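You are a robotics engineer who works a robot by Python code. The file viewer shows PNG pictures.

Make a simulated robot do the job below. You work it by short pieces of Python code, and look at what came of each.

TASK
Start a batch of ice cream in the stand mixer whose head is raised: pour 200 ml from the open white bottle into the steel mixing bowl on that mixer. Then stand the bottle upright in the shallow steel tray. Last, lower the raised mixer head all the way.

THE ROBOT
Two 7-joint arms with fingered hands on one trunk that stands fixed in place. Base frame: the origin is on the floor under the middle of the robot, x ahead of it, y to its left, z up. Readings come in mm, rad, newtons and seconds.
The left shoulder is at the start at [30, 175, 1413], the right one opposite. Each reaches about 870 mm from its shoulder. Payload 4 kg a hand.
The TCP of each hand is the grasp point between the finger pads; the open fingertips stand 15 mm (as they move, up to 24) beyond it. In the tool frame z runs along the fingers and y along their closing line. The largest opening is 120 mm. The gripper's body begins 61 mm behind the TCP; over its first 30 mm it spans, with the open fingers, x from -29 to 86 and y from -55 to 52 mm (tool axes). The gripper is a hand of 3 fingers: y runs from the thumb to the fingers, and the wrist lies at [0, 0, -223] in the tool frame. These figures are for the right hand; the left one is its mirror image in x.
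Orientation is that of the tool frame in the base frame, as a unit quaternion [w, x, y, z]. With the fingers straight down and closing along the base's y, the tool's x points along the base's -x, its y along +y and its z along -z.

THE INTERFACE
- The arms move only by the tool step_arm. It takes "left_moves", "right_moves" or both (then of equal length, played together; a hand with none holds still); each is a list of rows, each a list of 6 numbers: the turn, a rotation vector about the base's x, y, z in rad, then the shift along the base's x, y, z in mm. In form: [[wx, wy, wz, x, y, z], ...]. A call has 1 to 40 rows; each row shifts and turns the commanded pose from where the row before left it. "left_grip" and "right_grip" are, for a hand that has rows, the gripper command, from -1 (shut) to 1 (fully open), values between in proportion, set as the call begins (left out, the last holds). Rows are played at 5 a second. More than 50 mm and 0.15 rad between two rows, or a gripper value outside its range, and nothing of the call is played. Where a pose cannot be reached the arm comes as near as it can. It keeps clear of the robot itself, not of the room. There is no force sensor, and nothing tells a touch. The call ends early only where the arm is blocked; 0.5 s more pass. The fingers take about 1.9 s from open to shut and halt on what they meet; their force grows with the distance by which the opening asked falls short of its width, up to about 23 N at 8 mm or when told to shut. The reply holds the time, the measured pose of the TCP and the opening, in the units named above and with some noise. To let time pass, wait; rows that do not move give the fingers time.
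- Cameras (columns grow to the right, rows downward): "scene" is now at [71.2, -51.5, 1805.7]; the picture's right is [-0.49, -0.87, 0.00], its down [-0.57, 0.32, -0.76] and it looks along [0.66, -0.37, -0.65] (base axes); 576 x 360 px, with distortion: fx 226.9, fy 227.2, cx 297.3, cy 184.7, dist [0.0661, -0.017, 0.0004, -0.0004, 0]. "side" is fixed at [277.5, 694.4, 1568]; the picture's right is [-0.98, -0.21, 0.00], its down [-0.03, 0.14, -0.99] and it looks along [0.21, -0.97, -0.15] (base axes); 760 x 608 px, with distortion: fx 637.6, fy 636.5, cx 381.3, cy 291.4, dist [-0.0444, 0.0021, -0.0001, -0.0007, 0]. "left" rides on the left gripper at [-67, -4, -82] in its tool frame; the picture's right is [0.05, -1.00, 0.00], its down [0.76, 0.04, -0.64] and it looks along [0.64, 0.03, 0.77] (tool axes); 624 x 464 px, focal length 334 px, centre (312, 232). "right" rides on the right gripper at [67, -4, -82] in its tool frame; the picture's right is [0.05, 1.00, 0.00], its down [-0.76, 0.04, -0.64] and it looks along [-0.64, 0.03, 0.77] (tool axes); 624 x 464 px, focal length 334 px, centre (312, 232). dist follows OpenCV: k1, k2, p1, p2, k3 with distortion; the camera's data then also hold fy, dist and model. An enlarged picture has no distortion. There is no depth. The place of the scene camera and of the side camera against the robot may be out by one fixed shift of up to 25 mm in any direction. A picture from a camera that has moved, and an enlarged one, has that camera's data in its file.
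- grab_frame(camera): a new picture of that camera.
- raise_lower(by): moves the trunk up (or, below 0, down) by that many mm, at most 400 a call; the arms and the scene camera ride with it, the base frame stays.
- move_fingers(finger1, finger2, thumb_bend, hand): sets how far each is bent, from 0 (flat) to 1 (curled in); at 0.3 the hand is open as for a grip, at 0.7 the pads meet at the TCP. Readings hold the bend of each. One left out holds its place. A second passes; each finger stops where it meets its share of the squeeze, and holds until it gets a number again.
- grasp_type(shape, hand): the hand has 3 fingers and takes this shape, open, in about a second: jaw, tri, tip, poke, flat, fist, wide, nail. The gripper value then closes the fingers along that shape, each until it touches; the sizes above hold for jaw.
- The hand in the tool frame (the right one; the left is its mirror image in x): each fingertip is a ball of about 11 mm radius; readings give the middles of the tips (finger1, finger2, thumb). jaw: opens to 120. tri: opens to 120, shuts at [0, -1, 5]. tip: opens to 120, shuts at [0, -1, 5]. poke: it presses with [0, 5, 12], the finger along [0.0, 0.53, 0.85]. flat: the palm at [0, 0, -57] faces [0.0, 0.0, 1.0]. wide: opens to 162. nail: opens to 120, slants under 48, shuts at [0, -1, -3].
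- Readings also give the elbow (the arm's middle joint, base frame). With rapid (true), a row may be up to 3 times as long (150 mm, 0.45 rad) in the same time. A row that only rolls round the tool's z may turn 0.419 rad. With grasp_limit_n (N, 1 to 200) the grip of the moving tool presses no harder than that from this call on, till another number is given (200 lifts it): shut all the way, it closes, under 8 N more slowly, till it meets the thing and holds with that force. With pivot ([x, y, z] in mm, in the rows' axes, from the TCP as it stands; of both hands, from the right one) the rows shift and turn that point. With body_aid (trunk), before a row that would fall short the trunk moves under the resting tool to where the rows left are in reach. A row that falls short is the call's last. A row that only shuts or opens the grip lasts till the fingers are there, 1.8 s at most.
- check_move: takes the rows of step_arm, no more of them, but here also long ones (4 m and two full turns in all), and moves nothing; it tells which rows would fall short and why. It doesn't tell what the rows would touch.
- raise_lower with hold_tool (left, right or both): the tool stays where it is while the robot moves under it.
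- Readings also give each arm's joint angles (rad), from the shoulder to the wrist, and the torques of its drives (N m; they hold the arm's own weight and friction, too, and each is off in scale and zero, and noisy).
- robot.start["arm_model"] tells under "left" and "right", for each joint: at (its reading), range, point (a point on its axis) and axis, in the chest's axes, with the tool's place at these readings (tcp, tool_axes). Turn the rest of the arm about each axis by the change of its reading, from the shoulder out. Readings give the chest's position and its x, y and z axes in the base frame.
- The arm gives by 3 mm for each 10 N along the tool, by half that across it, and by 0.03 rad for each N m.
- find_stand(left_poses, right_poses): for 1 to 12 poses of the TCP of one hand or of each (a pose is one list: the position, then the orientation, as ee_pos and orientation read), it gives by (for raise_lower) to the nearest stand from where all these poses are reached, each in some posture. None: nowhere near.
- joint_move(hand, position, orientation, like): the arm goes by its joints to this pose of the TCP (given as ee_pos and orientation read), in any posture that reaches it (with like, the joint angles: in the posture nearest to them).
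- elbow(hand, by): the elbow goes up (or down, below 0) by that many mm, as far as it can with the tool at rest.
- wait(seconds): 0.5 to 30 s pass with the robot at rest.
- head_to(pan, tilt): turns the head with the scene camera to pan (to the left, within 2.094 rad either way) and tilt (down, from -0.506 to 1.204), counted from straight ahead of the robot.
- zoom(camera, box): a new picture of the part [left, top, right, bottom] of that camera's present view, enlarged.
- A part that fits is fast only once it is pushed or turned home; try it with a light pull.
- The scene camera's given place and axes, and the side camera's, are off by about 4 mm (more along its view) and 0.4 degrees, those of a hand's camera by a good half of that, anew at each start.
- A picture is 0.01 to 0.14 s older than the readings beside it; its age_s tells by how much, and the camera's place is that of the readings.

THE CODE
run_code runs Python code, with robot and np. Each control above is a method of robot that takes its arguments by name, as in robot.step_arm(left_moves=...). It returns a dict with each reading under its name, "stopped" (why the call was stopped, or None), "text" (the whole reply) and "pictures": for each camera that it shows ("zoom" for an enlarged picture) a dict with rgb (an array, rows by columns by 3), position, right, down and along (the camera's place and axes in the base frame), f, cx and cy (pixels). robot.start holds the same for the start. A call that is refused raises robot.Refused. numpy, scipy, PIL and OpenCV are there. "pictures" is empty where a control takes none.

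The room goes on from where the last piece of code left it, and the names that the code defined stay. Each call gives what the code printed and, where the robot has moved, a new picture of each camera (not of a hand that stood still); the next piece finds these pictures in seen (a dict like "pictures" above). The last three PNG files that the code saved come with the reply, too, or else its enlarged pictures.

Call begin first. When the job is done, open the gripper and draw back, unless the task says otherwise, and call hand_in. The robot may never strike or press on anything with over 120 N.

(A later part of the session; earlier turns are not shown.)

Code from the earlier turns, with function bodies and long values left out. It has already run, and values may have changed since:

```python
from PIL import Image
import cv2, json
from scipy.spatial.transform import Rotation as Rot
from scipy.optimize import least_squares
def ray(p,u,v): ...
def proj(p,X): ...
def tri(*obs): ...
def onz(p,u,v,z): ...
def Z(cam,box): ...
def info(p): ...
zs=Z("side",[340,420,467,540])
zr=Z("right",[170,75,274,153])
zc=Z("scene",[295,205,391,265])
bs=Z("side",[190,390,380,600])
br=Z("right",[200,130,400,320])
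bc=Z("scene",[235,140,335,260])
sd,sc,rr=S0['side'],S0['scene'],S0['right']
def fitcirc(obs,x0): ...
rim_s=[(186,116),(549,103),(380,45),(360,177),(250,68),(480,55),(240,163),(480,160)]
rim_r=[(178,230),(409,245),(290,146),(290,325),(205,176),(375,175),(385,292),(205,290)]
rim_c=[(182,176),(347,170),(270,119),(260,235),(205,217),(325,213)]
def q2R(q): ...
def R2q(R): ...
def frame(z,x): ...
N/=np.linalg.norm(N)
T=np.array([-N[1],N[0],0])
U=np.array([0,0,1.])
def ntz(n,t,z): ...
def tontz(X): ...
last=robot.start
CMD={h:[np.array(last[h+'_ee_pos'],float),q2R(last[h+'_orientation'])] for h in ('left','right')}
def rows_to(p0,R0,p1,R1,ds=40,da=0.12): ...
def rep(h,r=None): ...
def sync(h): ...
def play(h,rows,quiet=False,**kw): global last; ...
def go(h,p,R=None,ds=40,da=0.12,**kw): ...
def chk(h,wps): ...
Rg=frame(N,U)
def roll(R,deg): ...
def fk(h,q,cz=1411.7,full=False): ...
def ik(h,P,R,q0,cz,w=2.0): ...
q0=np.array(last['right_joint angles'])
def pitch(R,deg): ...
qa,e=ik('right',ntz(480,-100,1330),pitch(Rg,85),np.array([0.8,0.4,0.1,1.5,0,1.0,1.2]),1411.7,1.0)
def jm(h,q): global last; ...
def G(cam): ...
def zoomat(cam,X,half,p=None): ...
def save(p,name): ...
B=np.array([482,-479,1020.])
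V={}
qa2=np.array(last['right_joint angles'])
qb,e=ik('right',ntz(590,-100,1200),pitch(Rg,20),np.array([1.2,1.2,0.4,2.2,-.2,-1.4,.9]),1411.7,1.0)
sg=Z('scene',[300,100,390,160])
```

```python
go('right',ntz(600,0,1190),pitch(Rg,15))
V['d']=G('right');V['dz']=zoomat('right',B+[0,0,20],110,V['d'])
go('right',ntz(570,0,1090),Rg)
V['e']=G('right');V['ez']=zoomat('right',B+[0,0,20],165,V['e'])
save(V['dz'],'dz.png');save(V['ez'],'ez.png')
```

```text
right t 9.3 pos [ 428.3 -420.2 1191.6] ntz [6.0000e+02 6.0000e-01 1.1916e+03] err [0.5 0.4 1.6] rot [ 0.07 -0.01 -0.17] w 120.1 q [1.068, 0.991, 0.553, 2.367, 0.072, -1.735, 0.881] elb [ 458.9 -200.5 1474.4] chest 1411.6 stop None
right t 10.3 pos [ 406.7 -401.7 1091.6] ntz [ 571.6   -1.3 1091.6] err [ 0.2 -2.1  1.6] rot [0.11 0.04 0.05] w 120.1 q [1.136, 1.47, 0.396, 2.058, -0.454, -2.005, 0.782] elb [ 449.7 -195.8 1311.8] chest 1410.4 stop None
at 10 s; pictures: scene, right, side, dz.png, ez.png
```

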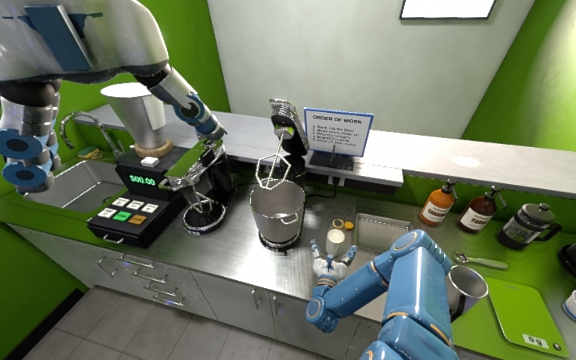

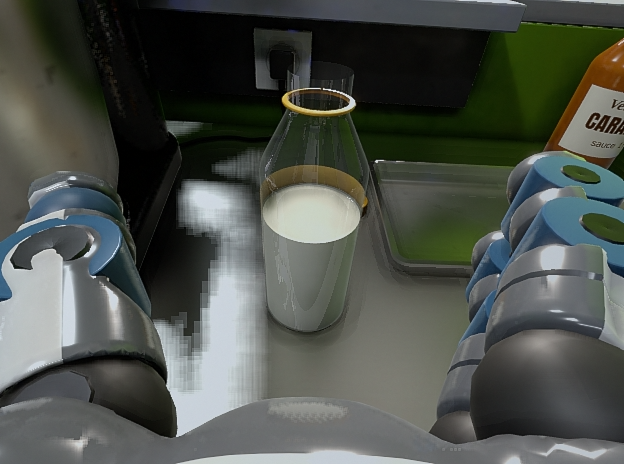

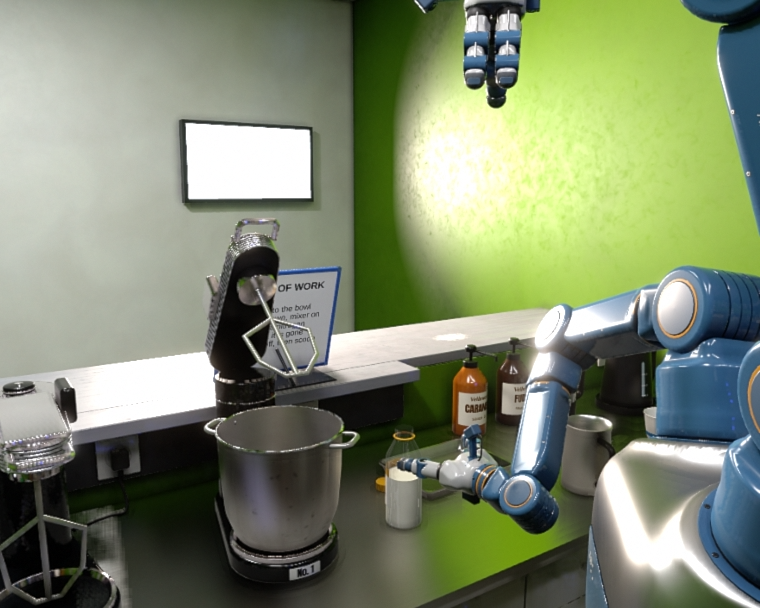

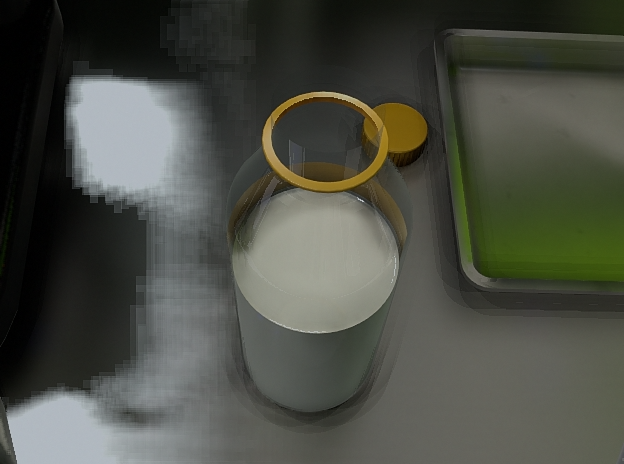

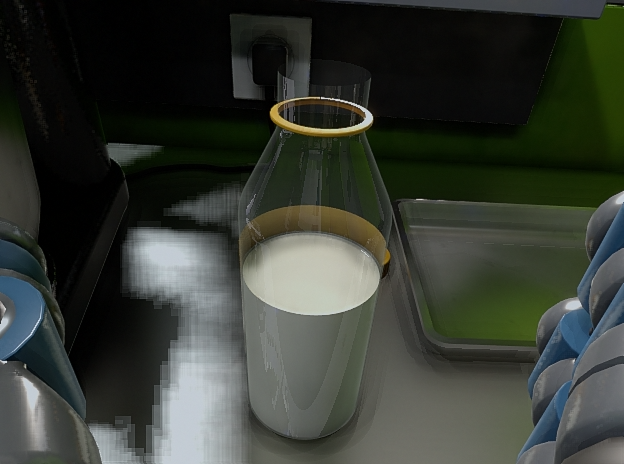

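```python
np.set_printoptions(suppress=True,linewidth=160)
cz_,dz,ez=V['cz'],V['dz'],V['ez']
ring=tri((zr,268,367),(cz_,265.5,120),(dz,326,141),(ez,321.5,117));print('ring',ring,tontz(ring[0]))
milk=tri((zr,314,279),(cz_,319,232),(dz,316,260),(ez,311,273));print('milk',milk,tontz(milk[0]))
cap=tri((zr,54,332),(cz_,475.5,104),(dz,395.5,127));print('cap',cap,tontz(cap[0]))
# milk surface circle from edge points
obs=[(zr,[(300,188),(407,290),(222,262),(380,218)]),(cz_,[(238,242),(315,303),(401,222),(262,286),(372,280)]),(dz,[(233,264),(315,332),(399,260),(260,313),(372,312)]),(ez,[(243,272),(311,314),(379,273),(311,233),(265,302),(358,303)])]
print(fitcirc(obs,[484,-477,1028,35]))
obs=[(zr,[(207,360),(329,375),(258,311),(275,423)]),(cz_,[(203,130),(328,110),(275,72),(255,169)]),(dz,[(262,140),(389,142),(326,92),(326,191)]),(ez,[(270,116),(373,119)])]
print('ring',fitcirc(obs,[484,-477,1100,20]))
obs=[(cz_,[(360,374),(420,342),(320,360)]),(dz,[(312,412),(262,392),(362,388)]),(ez,[(305,440),(258,420),(348,422)]),(zr,[(350,100),(448,190),(410,125)])]
print('base',fitcirc(obs,[484,-477,930,35]))
```

```text
ring (array([ 482.6, -482. , 1093.9]), [1.0, 0.5, 0.8, 1.1]) [ 682.1   -5.4 1093.9]
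milk (array([ 482.4, -481.7, 1014.9]), [0.9, 1.0, 0.8, 1.0]) [ 681.7   -5.3 1014.9]
cap (array([ 545. , -616.9,  935.6]), [1.1, 1.0, 0.8]) [821.1 -57.8 935.6]
(array([ 482.6, -481.9, 1016.7,   34.5]), array([ 1.8,  1.1, -0.4,  4.2, -0.4, -0.8,  0.5, -1.8, -0.4, -0.7, -1.3,  1. , -1.1, -0.9,  1.1, -0.3, -0.6,  0. ,  0.8, -1.7]))
ring (array([ 483.1, -482.5, 1093.9,   20.8]), array([-0.3,  1. ,  1.1, -1.2, -0.3, -0.2,  0.5, -0.7, -0.6,  0.6,  0.6, -0.9,  1.2, -0.8]))
base (array([ 485.3, -485.2,  911.4,   36.3]), array([-1.8, -0.7, -1.8,  0.3, -0.9,  1. , -0.7,  0.3, -1.2,  1.3,  2.4,  1.8]))
at 10 s; pictures: none, as the robot has not moved
```

```python
from scipy.ndimage import map_coordinates, gaussian_filter
def shiftcam(p,s):
    q=dict(p);q['position']=np.array(p['position'])+s;return q
for nm,p,uvs in [('side',zs,[(382.5,80),(380.5,268)]),('scene',zc,[(262,112),(249,186),(325,121)])]:
    for X,uv in zip([ring[0],milk[0],cap[0]],uvs):
        o,d=ray(p,*uv);w=X-o;print(nm,(w-d*(w@d)).round(1),np.linalg.norm(w).round())
def circ(c,r,n=120,axis=U):
    a=np.linspace(0,2*np.pi,n,endpoint=False);axis=np.array(axis,float)
    e1=np.cross(axis,[0.3,0.9,0.1]) if abs(axis[2])<0.999 else np.array([1.,0,0]);e1/=np.linalg.norm(e1);e2=np.cross(axis,e1)
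    return np.array(c)+r*(np.outer(np.cos(a),e1)+np.outer(np.sin(a),e2))
def overlay(p,curves,name,sc=2,crop=None):
    im=cv2.resize(np.ascontiguousarray(p['rgb']).astype(np.uint8),None,fx=sc,fy=sc,interpolation=cv2.INTER_CUBIC)
    for C in curves:
        for u,v in proj(p,C):
            if abs(u)<5000 and abs(v)<5000: cv2.circle(im,(int(round((u+.5)*sc-.5)),int(round((v+.5)*sc-.5))),1,(255,0,0),-1)
    if crop: im=im[crop[1]*sc:crop[3]*sc,crop[0]*sc:crop[2]*sc]
    if name: Image.fromarray(im).save(name)
    return im
def edgefit(p,c,r,win=6,n=120,thr=6):
    g=gaussian_filter(p['rgb'].astype(float).mean(2),0.7)
    P=proj(p,circ(c,r,n));P2=proj(p,circ(c,r+.1,n));tg=np.roll(P,-1,0)-np.roll(P,1,0)
    nr=np.stack([tg[:,1],-tg[:,0]],1);nr/=np.linalg.norm(nr,axis=1)[:,None];nr*=np.sign(((P2-P)*nr).sum(1))[:,None]
    s=np.arange(-win,win+.01,.25);out=[]
    for a,b in zip(P,nr):
        v=map_coordinates(g,[a[1]+s*b[1],a[0]+s*b[0]],order=1);d=-np.gradient(v,s);i=d.argmax()
        if d[i]>thr and 0<i<len(s)-1: out.append(a+s[i]*b)
    return np.array(out)
def fitc(p,pts,z,x0):
    X=np.array([onz(p,u,v,z) for u,v in pts])
    s=least_squares(lambda q:np.hypot(X[:,0]-q[0],X[:,1]-q[1])-q[2],x0,loss='cauchy',f_scale=.2);return s.x
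E={}
for nm,p in [('zr',zr),('cz',cz_),('dz',dz),('ez',ez)]:
    pts=edgefit(p,[482.5,-481.8,1015.5],34.5);E[nm]=(p,pts);print(nm,len(pts),fitc(p,pts,1015.5,[482,-482,34]).round(2))
def res(q):
    r=[]
    for p,pts in E.values():
        X=np.array([onz(p,u,v,q[2]) for u,v in pts]);r+=list(np.hypot(X[:,0]-q[0],X[:,1]-q[1])-q[3])
    return r
s=least_squares(res,[482.5,-481.8,1015.5,34.5],loss='cauchy',f_scale=.4);print(s.x.round(2))
ax=s.x[:2]
overlay(ez,[circ([*ax,s.x[2]],s.x[3]),circ([*ax,1094],20.8),circ([*ax,918],34),circ([*ax,1108],18)],'o1.png',2,[180,30,450,460])
```

```text
side [-1.8  3.  -8.4] 1285.0
side [-2.4  3.7 -8.9] 1316.0
scene [-14.8  -1.7  -7.9] 928.0
scene [-14.7  -1.2  -7.3] 990.0
scene [-15.9  -1.8  -7.8] 1141.0
zr 115 [ 481.76 -481.68   35.03]
cz 120 [ 484.18 -483.11   34.99]
dz 117 [ 483.59 -483.59   34.97]
ez 115 [ 484.69 -482.56   35.23]
[ 483.84 -482.99 1015.82   34.94]
at 10 s; pictures: o1.png
```

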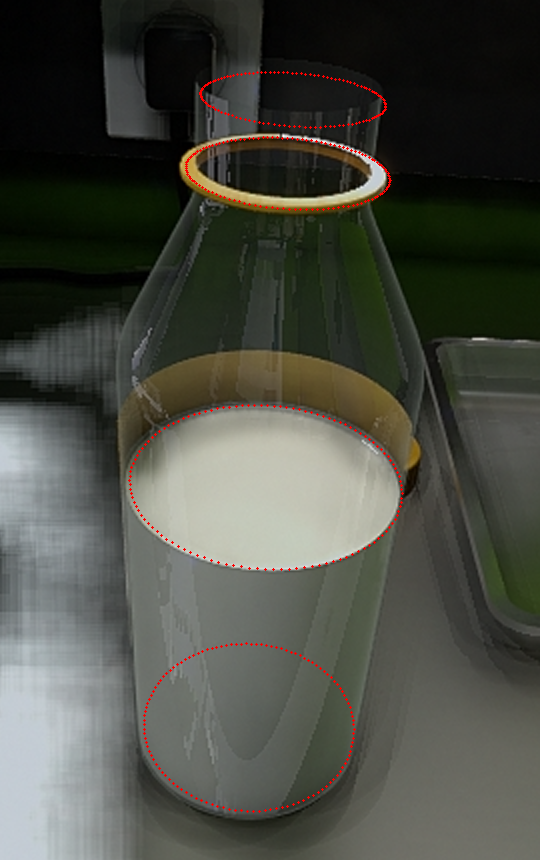

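```python
ax=np.array([483.3,-482.5])
SS=np.array([-1.6,3.4,-8.5]);SC=np.array([-14.5,-1.8,-7.7])
zs2=shiftcam(zs,SS)
pts=edgefit(zs2,[*ax,1015.8],35,win=8)
def res(q):
    X=np.array([onz(zs2,u,v,q[1]) for u,v in pts]);c=ax+q[0]*np.array([-.985,-.17]);return np.hypot(X[:,0]-c[0],X[:,1]-c[1])-q[2]
s=least_squares(res,[0,1015.8,35],loss='cauchy',f_scale=.3);print(s.x)
def hz(p,v,front):
    # height of a circle whose front (or centre) lies on row v
    o=np.array(p['position']);d=o[:2]-ax;d/=np.linalg.norm(d)
    return least_squares(lambda z:proj(p,[*(ax+d*front),z[0]])[0,1]-v,[1000.]).x[0].round(1)
print('milk front',hz(zs2,306,35),'back',hz(zs2,229,-35))
print('milk bottom front',hz(zs2,544,34),'bottle bottom',hz(zs2,552,34))
print('ring',hz(zs2,80,0),'top back',hz(zs2,23,-18),'top side',hz(zs2,41,0),'shoulder',hz(zs2,178,0))
big=cv2.resize(zs['rgb'].astype(np.uint8)[10:300,270:500],None,fx=3,fy=3,interpolation=cv2.INTER_CUBIC)
big=np.clip(big.astype(float)*1.8,0,255);save(big,'o1.png')
big=cv2.resize(zs['rgb'].astype(np.uint8)[440:580,270:500],None,fx=4,fy=4,interpolation=cv2.INTER_CUBIC);save(np.clip(big*1.3,0,255),'o2.png')
```

```text
[  -0.17963489 1015.49782224   35.54771757]
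milk front 1015.5 back 1016.1
milk bottom front 916.2 bottle bottom 912.8
ring 1093.5 top back 1110.3 top side 1109.6 shoulder 1052.8
at 10 s; pictures: o1.png, o2.png
```

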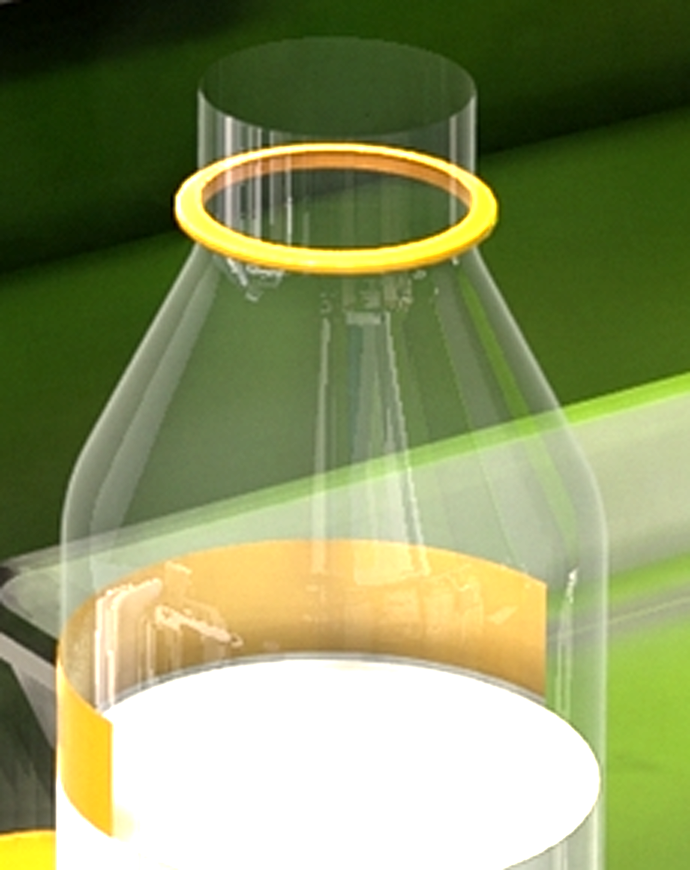

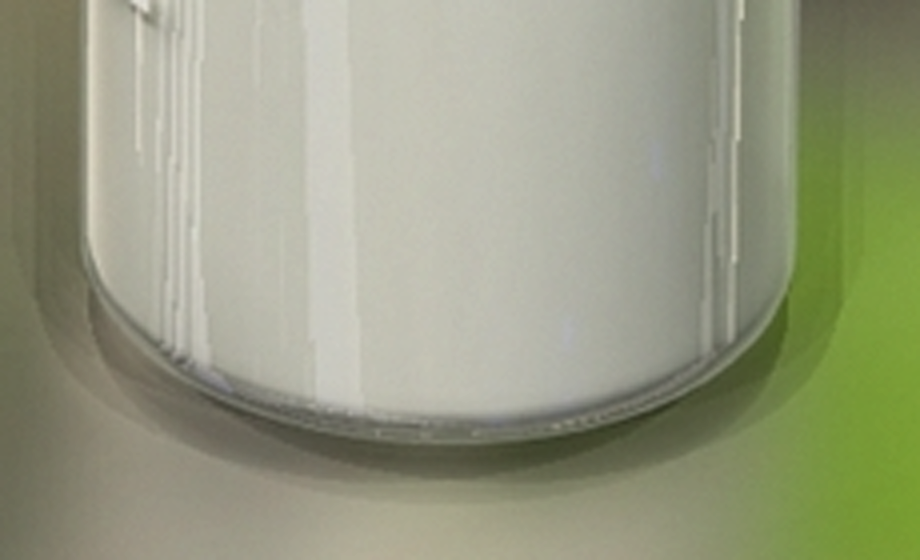

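```python
bs2=shiftcam(bs,SS);bc2=shiftcam(bc,SC);sd2=shiftcam(sd,SS);sc2=shiftcam(sc,SC)
f=fitcirc([(bs2,rim_s),(br,rim_r),(bc2,rim_c)],[640,-300,1180,110]);print(f,tontz(f[0][:3]))
for nm,ob in [('beater tip',((bc2,233,146),(br,364,289),(sd2,294,375))),('fork',((bc2,264,41),(br,256,414),(sd2,271,318))),('bowl handle',((bs2,572,150),(br,302,114),(bc2,310,246))),
  ('beater R1',((bc2,305,78),(br,229,340),(sd2,311,331))),('beater R2',((bc2,283,123),(br,288,285),(sd2,316,354)))]:
    X=tri(*ob);print(nm,X,tontz(X[0]))
w=Z('side',[420,410,590,546]);w2=shiftcam(w,SS)
P,R=CMD['right'];W=P+R.apply([0,0,-223])
overlay(w2,[np.array([W-U*k for k in range(0,101,10)]),np.array([P-N*k for k in range(0,230,10)])],'o1.png',1)
overlay(bs2,[circ(f[0][:3],f[0][3])],'o2.png',1)
overlay(br,[circ(f[0][:3],f[0][3])],'o3.png',1)
```

```text
(array([ 672.5, -312.2, 1159.5,  110.9]), array([ 1.3, -1.2,  4.4,  2.1,  2.6, -0.5, -0.3,  5. , -1.1, -1.4,  0.3, -2.2, -0.5, -0.8, -2.9, -2.4,  1. , -1.2,  0.6,  0.8, -2.4, -1.2])) [ 698.4  248.9 1159.5]
beater tip (array([ 622.9, -252. , 1272.3]), [1.4, 0.8, 2.0]) [ 620.9  257.  1272.3]
fork (array([ 693.6, -333. , 1348.5]), [1.1, 2.4, 1.6]) [ 728.1  248.8 1348.5]
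bowl handle (array([ 542.2, -308.7, 1141.9]), [1.5, 2.2, 0.7]) [ 603.1  160.  1141.9]
beater R1 (array([ 629.9, -354.4, 1326. ]), [1.6, 1.0, 1.6]) [ 697.6  188.9 1326. ]
beater R2 (array([ 604.8, -311.4, 1293.7]), [1.5, 2.9, 1.8]) [ 649.6  202.  1293.7]
at 10 s; pictures: o1.png, o2.png, o3.png
```

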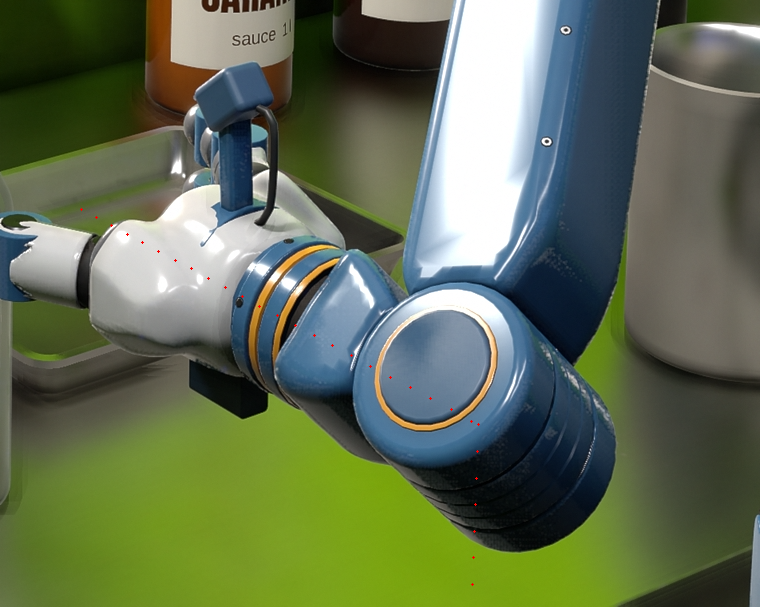

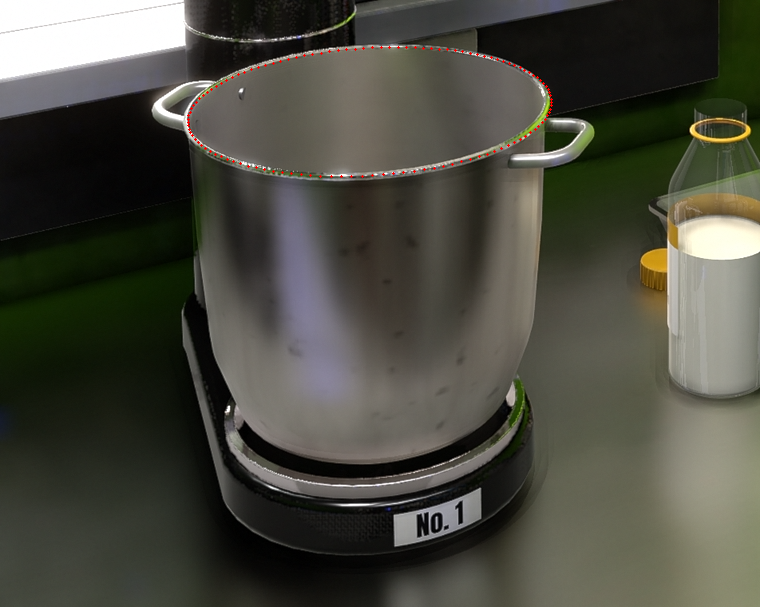

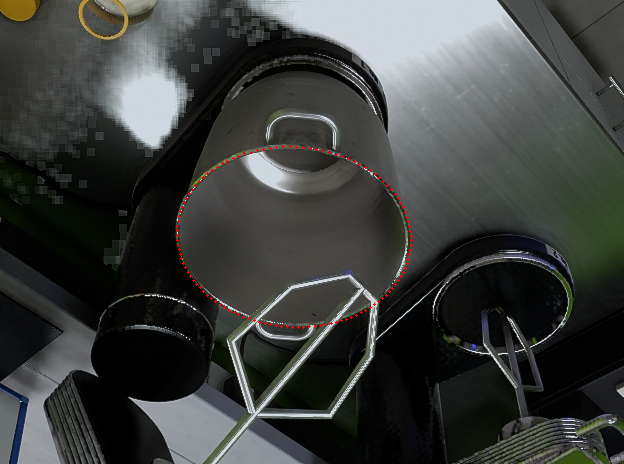

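```python
BOWL=np.array([671.5,-312.2,1159.5]);print(tontz(BOWL),tontz(np.r_[ax,0]))
last=robot.elbow(hand='right',by=-70);rep('right')
chk('right',[(ntz(600,-5.2,1000),Rg),(ntz(686,-5.2,1000),Rg),(ntz(690,10,1130),Rg),(ntz(700,70,1190),roll(Rg,-60)),(ntz(700,85,1215),roll(Rg,-88)),(ntz(700,70,1190),roll(Rg,-60)),(ntz(690,10,1130),Rg),(ntz(795,-200,1060),Rg),(ntz(795,-200,1002),Rg)])
go('right',ntz(605,-5.2,1000),Rg,ds=25)
```

```text
[ 697.7  248.2 1159.5] [682.9  -5.2   0. ]
right t 11.3 pos [ 406.2 -400.1 1091.9] ntz [ 570.2   -0.5 1091.9] err [-0.3 -0.5  1.9] rot [ 0.06  0.15 -0.05] w 120.1 q [1.47, 1.67, 0.663, 2.056, -0.787, -1.766, 0.428] elb [ 382.7 -269.7 1244.7] chest 1412.0 stop None
every row is in reach
right fingertips at the last pose, as now bent (base frame): [[381.0, -754.0, 1017.0], [381.0, -754.0, 987.0], [479.0, -651.0, 1002.0]]
right t 12.6 pos [ 428.9 -430.1 1000.1] ntz [ 607.4   -6.  1000.1] err [ 1.1 -2.2  0.1] rot [-0.11 -0.04 -0.1 ] w 120.1 q [1.41, 1.803, 0.618, 1.651, -0.813, -1.614, 0.649] elb [ 372.8 -237.3 1206. ] chest 1412.7 stop None
at 13 s; pictures: scene, right, side
```

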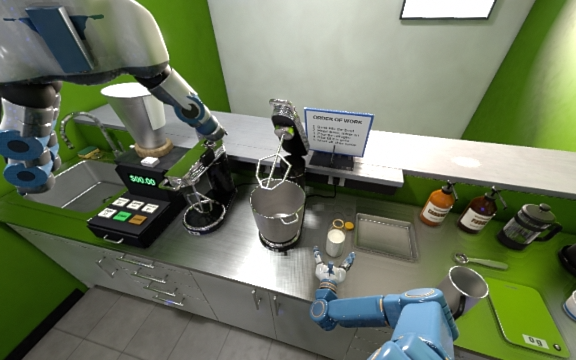

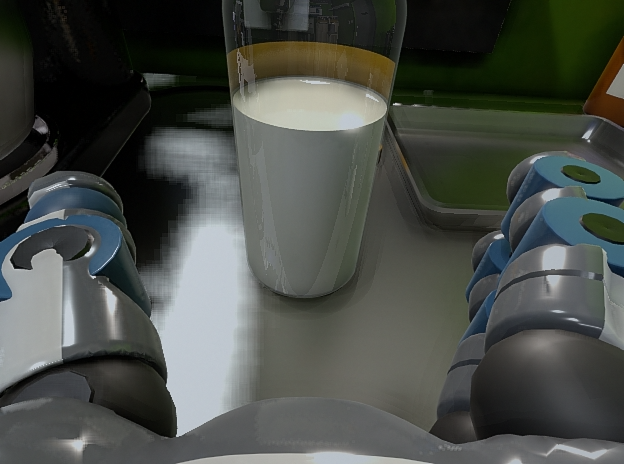

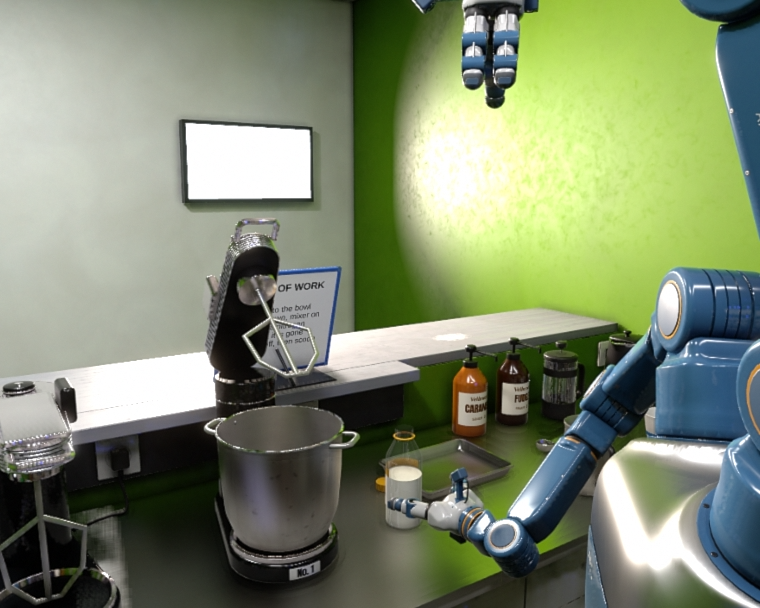

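```python
V['f']=G('right')
p=V['f'];pts=edgefit(p,[*ax,1015.6],35.1,win=4);print(len(pts),fitc(p,pts,1015.6,[482,-482,35]).round(2))
go('right',ntz(686,-5.2,1000),Rg,ds=15)
V['g']=G('right');save(V['g'],'g.png')
play('right',[[0]*6]*10,right_grip=-1)
print(last['right_fingertips'],last['right_bend'])
V['h']=G('right');hs=Z('side',[340,420,467,540]);save(hs,'hs.png')
```

```text
116 [ 484.64 -482.     35.36]
right t 14.2 pos [ 485.  -485.7  998.6] ntz [686.4  -6.3 998.6] err [-0.5 -1.1 -1.4] rot [ 0.03  0.07 -0.02] w 120.1 q [1.319, 1.777, 0.702, 1.426, -0.731, -1.429, 0.733] elb [ 391.2 -213.1 1218.7] chest 1412.7 stop None
right t 19.3 pos [ 484.5 -485.9  998.9] ntz [686.1  -6.8 998.9] err [-1.  -1.3 -1.1] rot [ 0.03  0.07 -0.02] w 62.2 q [1.321, 1.775, 0.702, 1.429, -0.731, -1.431, 0.733] elb [ 392.8 -211.4 1219.4] chest 1412.7 stop None
[[15.1, 41.6, 3.9], [-14.7, 42.0, 3.7], [0.1, -43.2, 3.0]] [0.49, 0.49, 0.49]
at 19 s; pictures: scene, right, side, g.png, hs.png
```

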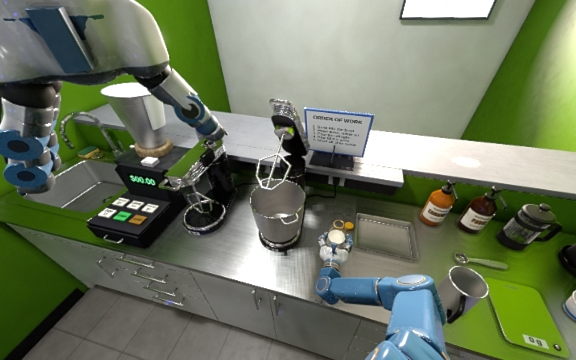

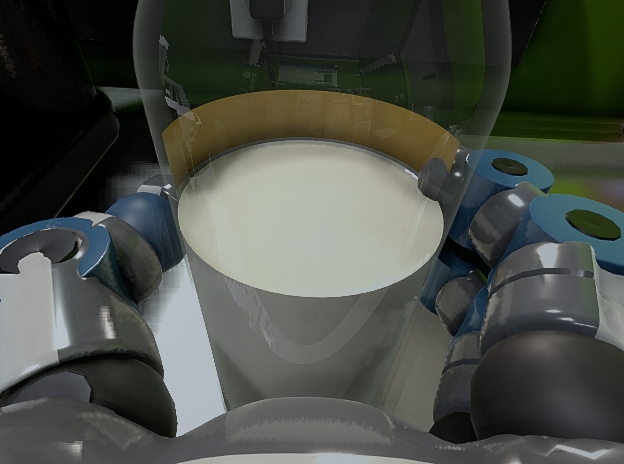

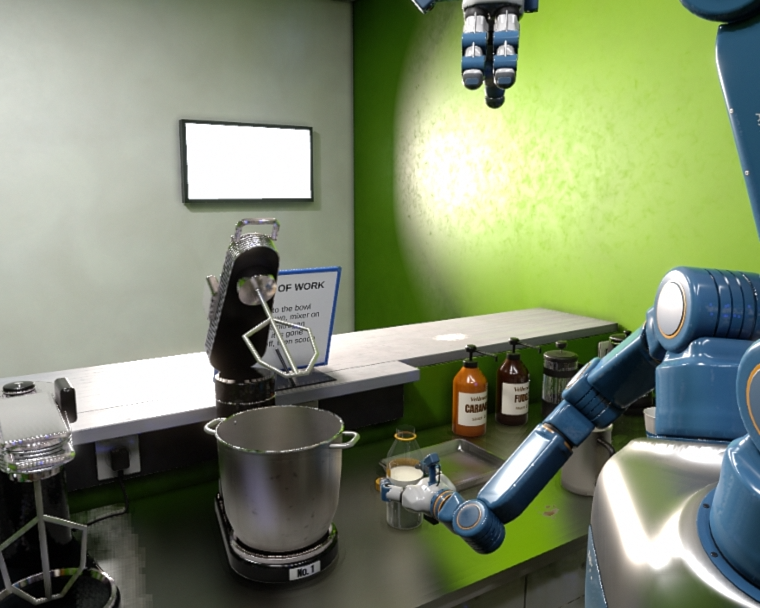

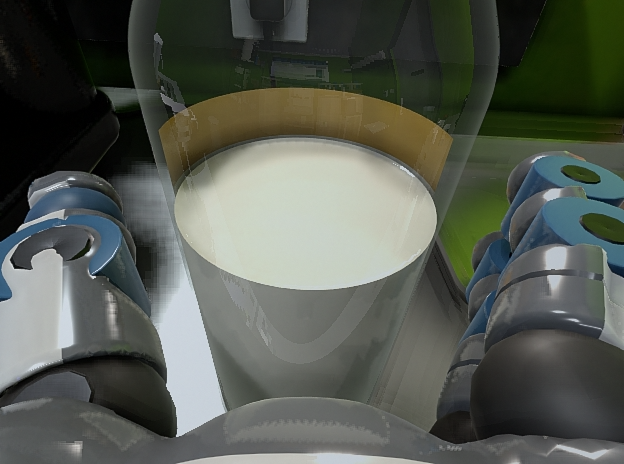

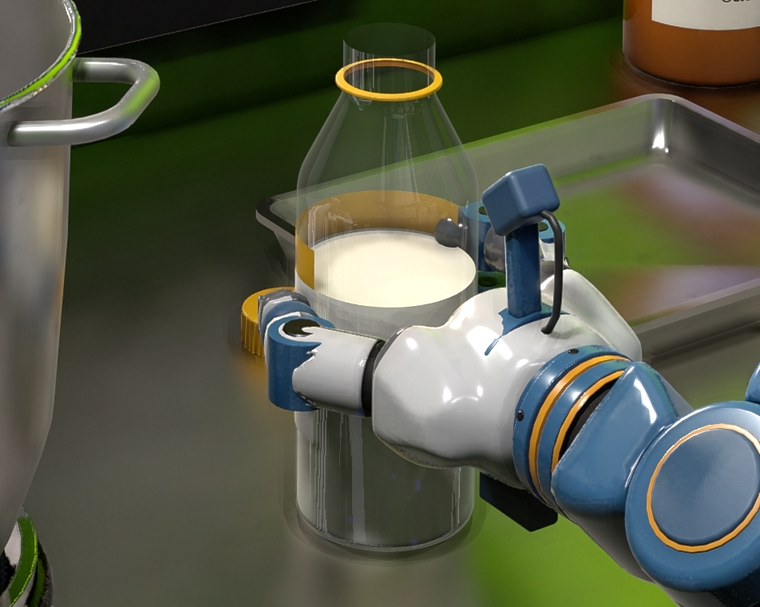

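```python
def pose(h='right'): return np.array(last[h+'_ee_pos']),q2R(last[h+'_orientation'])
def fitlevel(p,c0,r=35.2,wins=(16,6,3),thr=3):
    c=np.array(c0,float)
    for win in wins:
        pts=edgefit(p,c,r,win=win,thr=thr)
        def res(q):
            X=np.array([onz(p,u,v,q[2]) for u,v in pts]);return np.hypot(X[:,0]-q[0],X[:,1]-q[1])-r
        s=least_squares(res,c,loss='cauchy',f_scale=.3);c=s.x
    return c,len(pts),np.median(abs(s.fun))
P,R=pose()
for k in 'gh':
    c,n_,e=fitlevel(V[k],[*ax,1015.6]);print(k,c.round(2),n_,e,'tool',R.inv().apply(c-P).round(2))
go('right',CMD['right'][0]+U*30,ds=6)
last=robot.wait(seconds=1.5);P,R=pose()
V['i']=G('right');c,n_,e=fitlevel(V['i'],c+U*30);print(c.round(2),n_,e,'tool',R.inv().apply(c-P).round(2),last['right_fingertips'])
hs=Z('side',[340,410,467,530]);save(hs,'hs.png')
```

```text
g [ 485.25 -482.32 1015.48] 120 0.05436558892155574 tool [16.58 -3.07 -2.  ]
h [ 482.69 -482.26 1015.58] 115 0.0567874212427526 tool [16.68 -1.32 -3.86]
right t 20.7 pos [ 485.  -485.6 1031.7] ntz [ 686.3   -6.2 1031.7] err [-0.5 -1.   1.7] rot [ 0.   0.  -0.2] w 62.1 q [1.356, 1.714, 0.737, 1.557, -0.709, -1.449, 0.661] elb [ 399.8 -231.  1238.8] chest 1413.2 stop None
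[ 482.86 -482.23 1046.25] 115 0.019001668730702193 tool [14.84 -0.76 -3.92] [[15.2, 41.2, 4.4], [-14.8, 41.6, 3.6], [0.1, -43.2, 3.0]]
at 22 s; pictures: scene, right, side, hs.png
```

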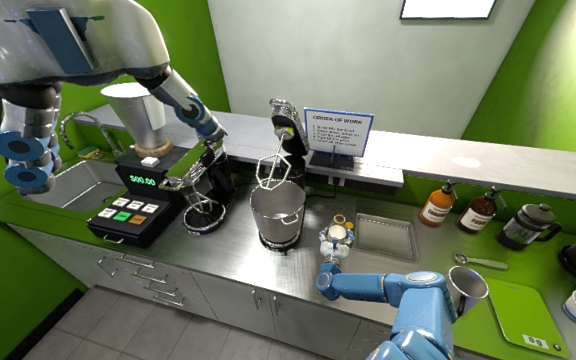

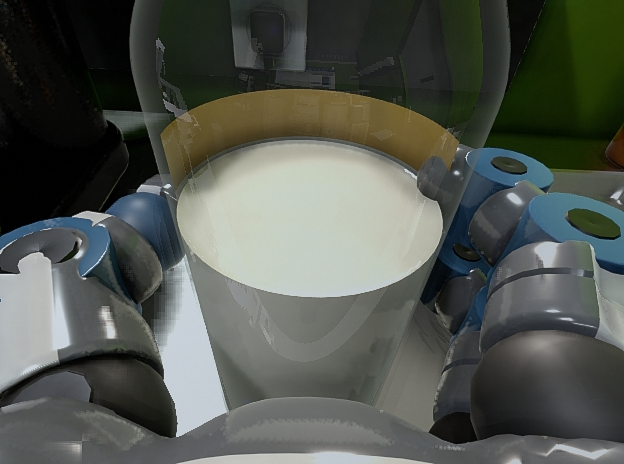

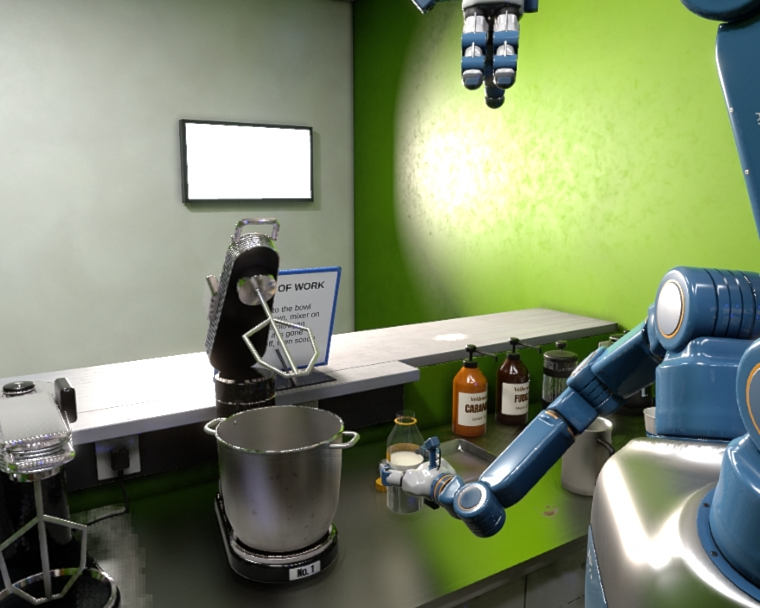

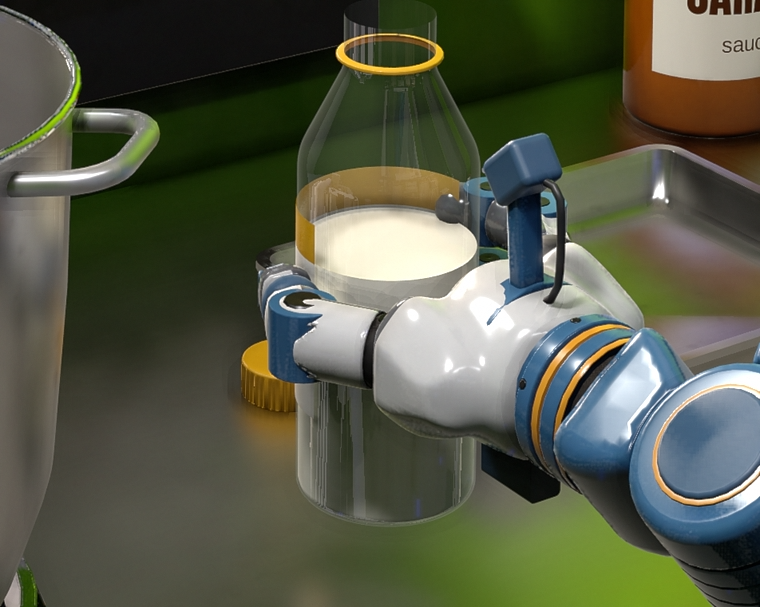

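```python
def incam(p,c): 
    d=c-p['position'];return np.round([d@p['right'],d@p['down'],d@p['along']],2)
for k,c0 in (('h',[*ax,1015.6]),('i',[*ax,1046])):
    c,_,_=fitlevel(V[k],c0);print(k,incam(V[k],c),V[k]['position'])
RI=35.3
def rin(h): return np.interp(h,[3.5,136,142,177,197.5],[RI,RI,RI-1.5,17.6,17.6])
hh=np.linspace(3.5,197.5,800)
def vol(theta,head=0):
    th=np.radians(theta);lev=197.5*np.cos(th)-17.6*np.sin(th)+head
    r=rin(hh);s=np.clip((hh*np.cos(th)-lev)/np.sin(th)/r,-1,1)
    A=r*r*(np.arccos(s)-s*np.sqrt(1-s*s));return np.trapezoid(A,hh)/1000
V0=np.pi*RI**2*(1015.6-916)/1000;print('V0',V0)
print([(t,round(vol(t)),round(vol(t,2))) for t in range(60,90,2)])
LIP=np.array([111,-19,-3.9])
def lip_path(th):
    return ntz(698,np.interp(th,[0,30,55,64,84],[30,105,175,190,198]),np.interp(th,[0,55,64,84],[1241,1228,1220,1197]))
def pour_pose(th):
    R=roll(Rg,-th);return lip_path(th)-R.apply(LIP),R
from scipy.spatial import cKDTree
bp=np.array([[h-86.5,-1+(rin(h)+1)*np.cos(a),-3.9+(rin(h)+1)*np.sin(a)] for h in np.linspace(0,197.5,50) for a in np.linspace(0,6.28,40)])
def box(a,b): return np.array(np.meshgrid(*[np.linspace(a[i],b[i],8) for i in range(3)])).reshape(3,-1).T
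parts={'bottle':bp,'thumb':box([-16,-75,-70],[16,-36,16]),'palm':box([-35,-56,-150],[35,56,-55]),'cam':box([35,-26,-105],[92,18,-65]),'wrist':box([-65,-65,-260],[65,65,-190])}
bowlpts=np.vstack([circ(BOWL-U*k,113) for k in range(0,150,6)]+[ntz(603,160,1142)+box([-25,-40,-6],[25,40,6])])
beat=np.vstack([np.linspace(a,b,30) for a,b in [(ntz(621,257,1272),ntz(621,235,1272)),(ntz(621,235,1272),ntz(650,202,1294)),(ntz(650,202,1294),ntz(698,189,1326)),(ntz(698,189,1326),ntz(728,249,1348)),(ntz(621,257,1272),ntz(728,249,1348))]])
kb,kt=cKDTree(bowlpts),cKDTree(beat)
for th in (0,15,30,45,55,60,64,70,76,84,88):
    P,R=pour_pose(th);print(th,tontz(P),{k:(round(kb.query(R.apply(v)+P)[0].min()),round(kt.query(R.apply(v)+P)[0].min())) for k,v in parts.items()})
```

```text
h [  0.   -10.1   92.22] [ 429.8 -426.2 1067.2]
i [ -0.21 -10.1   92.26] [ 430.  -426.3 1098.1]
V0 389.9048360952858
[(60, 577, 585), (62, 567, 577), (64, 556, 566), (66, 543, 554), (68, 527, 540), (70, 508, 522), (72, 484, 501), (74, 455, 474), (76, 418, 440), (78, 376, 399), (80, 332, 356), (82, 287, 311), (84, 242, 265), (86, 198, 220), (88, 155, 177)]
0 [ 701.9   11.  1130. ] {'bottle': (87, 179), 'thumb': (34, 188), 'palm': (47, 187), 'cam': (79, 181), 'wrist': (99, 207)}
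15 [ 701.9   20.4 1135.2] {'bottle': (68, 148), 'thumb': (26, 194), 'palm': (32, 183), 'cam': (61, 154), 'wrist': (87, 196)}
30 [ 701.9   33.  1147.3] {'bottle': (47, 119), 'thumb': (22, 195), 'palm': (16, 177), 'cam': (44, 129), 'wrist': (71, 187)}
45 [ 701.9   55.1 1165.3] {'bottle': (24, 89), 'thumb': (15, 180), 'palm': (3, 160), 'cam': (28, 104), 'wrist': (54, 176)}
55 [ 701.9   73.2 1179.9] {'bottle': (15, 68), 'thumb': (6, 165), 'palm': (2, 136), 'cam': (31, 80), 'wrist': (49, 163)}
60 [ 701.9   77.7 1184.5] {'bottle': (13, 64), 'thumb': (6, 162), 'palm': (2, 128), 'cam': (32, 73), 'wrist': (47, 159)}
64 [ 701.9   81.9 1188.4] {'bottle': (12, 62), 'thumb': (5, 159), 'palm': (2, 119), 'cam': (30, 68), 'wrist': (46, 154)}
70 [ 701.9   81.6 1193. ] {'bottle': (13, 65), 'thumb': (10, 159), 'palm': (3, 113), 'cam': (29, 67), 'wrist': (46, 152)}
76 [ 701.9   82.5 1197.8] {'bottle': (13, 69), 'thumb': (13, 159), 'palm': (2, 105), 'cam': (28, 67), 'wrist': (46, 149)}
84 [ 701.9   85.6 1204.3] {'bottle': (13, 74), 'thumb': (17, 157), 'palm': (4, 93), 'cam': (26, 67), 'wrist': (47, 142)}
88 [ 701.9   86.4 1212.1] {'bottle': (17, 74), 'thumb': (19, 153), 'palm': (10, 86), 'cam': (29, 64), 'wrist': (48, 139)}
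at 22 s; pictures: none, as the robot has not moved
```

```python
hd=ntz(603,160,1142)-BOWL;hd[2]=0;hd/=np.linalg.norm(hd);hp=np.cross(U,hd)
handle=np.array([BOWL+hd*r+hp*s+U*z for r in np.linspace(105,145,9) for s in np.linspace(-35,35,15) for z in(-12,-24)])
bowlpts=np.vstack([circ(BOWL-U*k,113) for k in range(0,150,6)]+[handle]);kb=cKDTree(bowlpts)
YAW=10
Ry=Rot.from_rotvec(U*np.radians(YAW));Rp=Ry*Rg;Tp=Ry.apply(T)
def lip_path(th):
    X=BOWL-Tp*np.interp(th,[0,30,55,70,76,90],[235,165,100,58,50,46]);X[2]=np.interp(th,[0,55,70,76,90],[1250,1238,1226,1219,1204]);return X
def pour_pose(th):
    R=roll(Rp,-th);return lip_path(th)-R.apply(LIP),R
for th in (0,15,30,45,55,62,70,76,80,84,88):
    P,R=pour_pose(th);print(th,tontz(P),{k:(round(kb.query(R.apply(v)+P)[0].min()),round(kt.query(R.apply(v)+P)[0].min())) for k,v in parts.items()})
chk('right',[pour_pose(t) for t in (0,15,30,45,55,70,76,90)])
```

```text
0 [ 745.7   -1.3 1139. ] {'bottle': (104, 192), 'thumb': (66, 199), 'palm': (90, 201), 'cam': (123, 199), 'wrist': (116, 220)}
15 [ 744.5    5.5 1144.4] {'bottle': (89, 162), 'thumb': (58, 203), 'palm': (77, 196), 'cam': (107, 174), 'wrist': (108, 212)}
30 [ 742.7   15.5 1156.8] {'bottle': (70, 135), 'thumb': (51, 205), 'palm': (64, 190), 'cam': (89, 149), 'wrist': (98, 204)}
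45 [ 739.4   34.2 1175.1] {'bottle': (50, 107), 'thumb': (41, 196), 'palm': (47, 177), 'cam': (68, 121), 'wrist': (84, 193)}
55 [ 736.6   50.1 1189.9] {'bottle': (39, 85), 'thumb': (33, 181), 'palm': (37, 160), 'cam': (58, 103), 'wrist': (76, 183)}
62 [ 734.1   64.3 1197.1] {'bottle': (31, 71), 'thumb': (25, 170), 'palm': (27, 142), 'cam': (49, 86), 'wrist': (69, 173)}
70 [ 730.9   82.6 1205.9] {'bottle': (26, 61), 'thumb': (15, 156), 'palm': (16, 116), 'cam': (42, 65), 'wrist': (61, 158)}
76 [ 729.7   89.  1210.6] {'bottle': (24, 63), 'thumb': (16, 153), 'palm': (14, 103), 'cam': (40, 60), 'wrist': (59, 151)}
80 [ 729.6   89.8 1214.2] {'bottle': (25, 65), 'thumb': (20, 152), 'palm': (16, 97), 'cam': (39, 59), 'wrist': (60, 148)}
84 [ 729.4   91.2 1217.7] {'bottle': (26, 68), 'thumb': (24, 151), 'palm': (18, 92), 'cam': (39, 59), 'wrist': (61, 146)}
88 [ 729.    93.1 1221.3] {'bottle': (26, 71), 'thumb': (27, 150), 'palm': (20, 86), 'cam': (38, 60), 'wrist': (62, 142)}
every row is in reach
right fingertips at the last pose, as now bent (base frame): [[597.0, -434.0, 1265.0], [580.0, -459.0, 1265.0], [588.0, -446.0, 1180.0]]
at 22 s; pictures: scene, side
```

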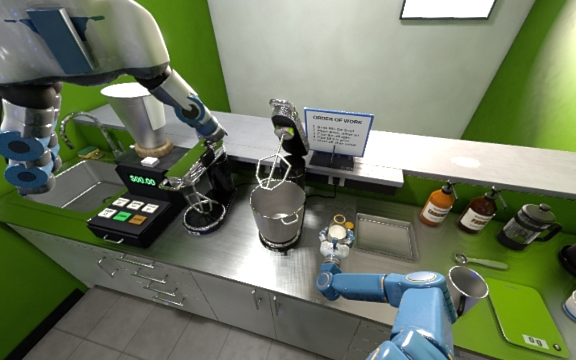

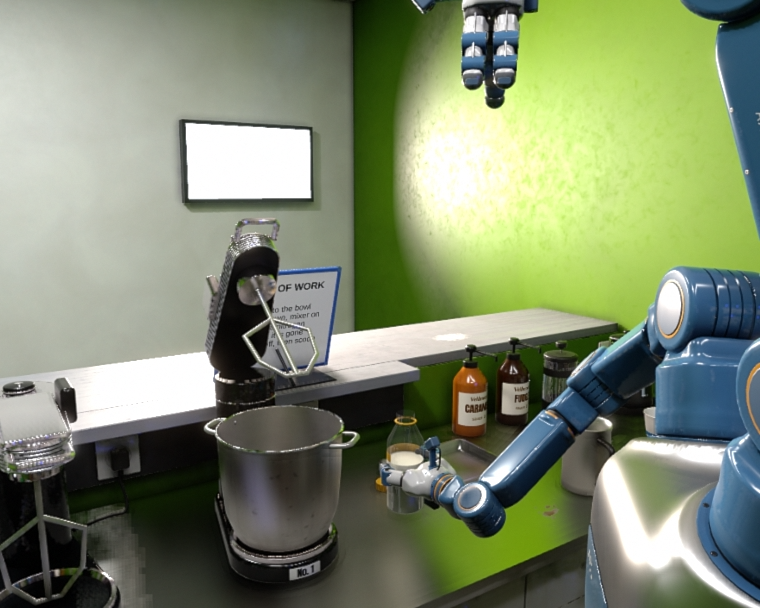

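```python
X=tri((sd2,419,367),(sc2,403,176));print('shelf corner',X,tontz(X[0]))
assert tontz(X[0])[0]>850
go('right',ntz(700,-5,1100),Rg,ds=15)
go('right',*pour_pose(0),ds=12,da=0.04)
last=robot.wait(seconds=1.5)
V['u0']=G('right');P,R=pose();c,n_,e=fitlevel(V['u0'],P+R.apply([15.5,-1,-3.9]));C0=incam(V['u0'],c);print(C0,c,e)
US0=zoomat('side',P+U*10,62);save(US0,'us0.png')
TH=0
def tilt(th,step=2.5,hold=0,quiet=False):
    global TH
    n=int(max(1,np.ceil(abs(th-TH)/step)));rows=[];p,R=CMD['right']
    for t in np.linspace(TH,th,n+1)[1:]:
        p1,R1=pour_pose(t);rows.append(list(map(float,np.r_[(R1*R.inv()).as_rotvec(),p1-p])));p,R=p1,R1
    rows+=[[0.]*6]*hold
    ok=play('right',rows,quiet=quiet);TH=th;return ok
tilt(45)
last=robot.wait(seconds=1)
P,R=pose();s45=zoomat('side',P,62);save(s45,'s45.png')
```

```text
shelf corner (array([ 524.4, -880.3, 1134. ]), [12.0, 12.0]) [ 991.1 -260.1 1134. ]
right t 23.5 pos [ 493.4 -495.3 1100.5] ntz [ 699.1   -7.3 1100.5] err [-2.3 -1.   0.5] rot [ 0.14  0.12 -0.13] w 62.2 q [1.379, 1.569, 0.812, 1.751, -0.606, -1.463, 0.562] elb [ 415.9 -250.2 1279.9] chest 1413.2 stop None
right t 25.1 pos [ 529.5 -525.2 1139.2] ntz [ 745.8   -3.3 1139.2] err [-1.3 -1.5  0.2] rot [ 0.13  0.13 -0.28] w 62.2 q [1.386, 1.415, 0.833, 1.717, -0.618, -1.203, 0.667] elb [ 425.5 -266.  1327.5] chest 1413.2 stop None
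[ -0.27 -10.13  92.07] [ 526.21329585 -520.88350174 1154.73579196] 0.04589894857385346
right t 30.7 pos [ 550.8 -494.2 1175.5] ntz [ 739.2   33.8 1175.5] err [-0.4 -0.2  0.4] rot [ 0.25 -0.05 -0.04] w 61.8 q [1.189, 1.236, 0.674, 1.803, -0.412, -1.356, -0.016] elb [ 456.7 -218.1 1392.5] chest 1413.1 stop None
at 32 s; pictures: scene, right, side, us0.png, s45.png
```

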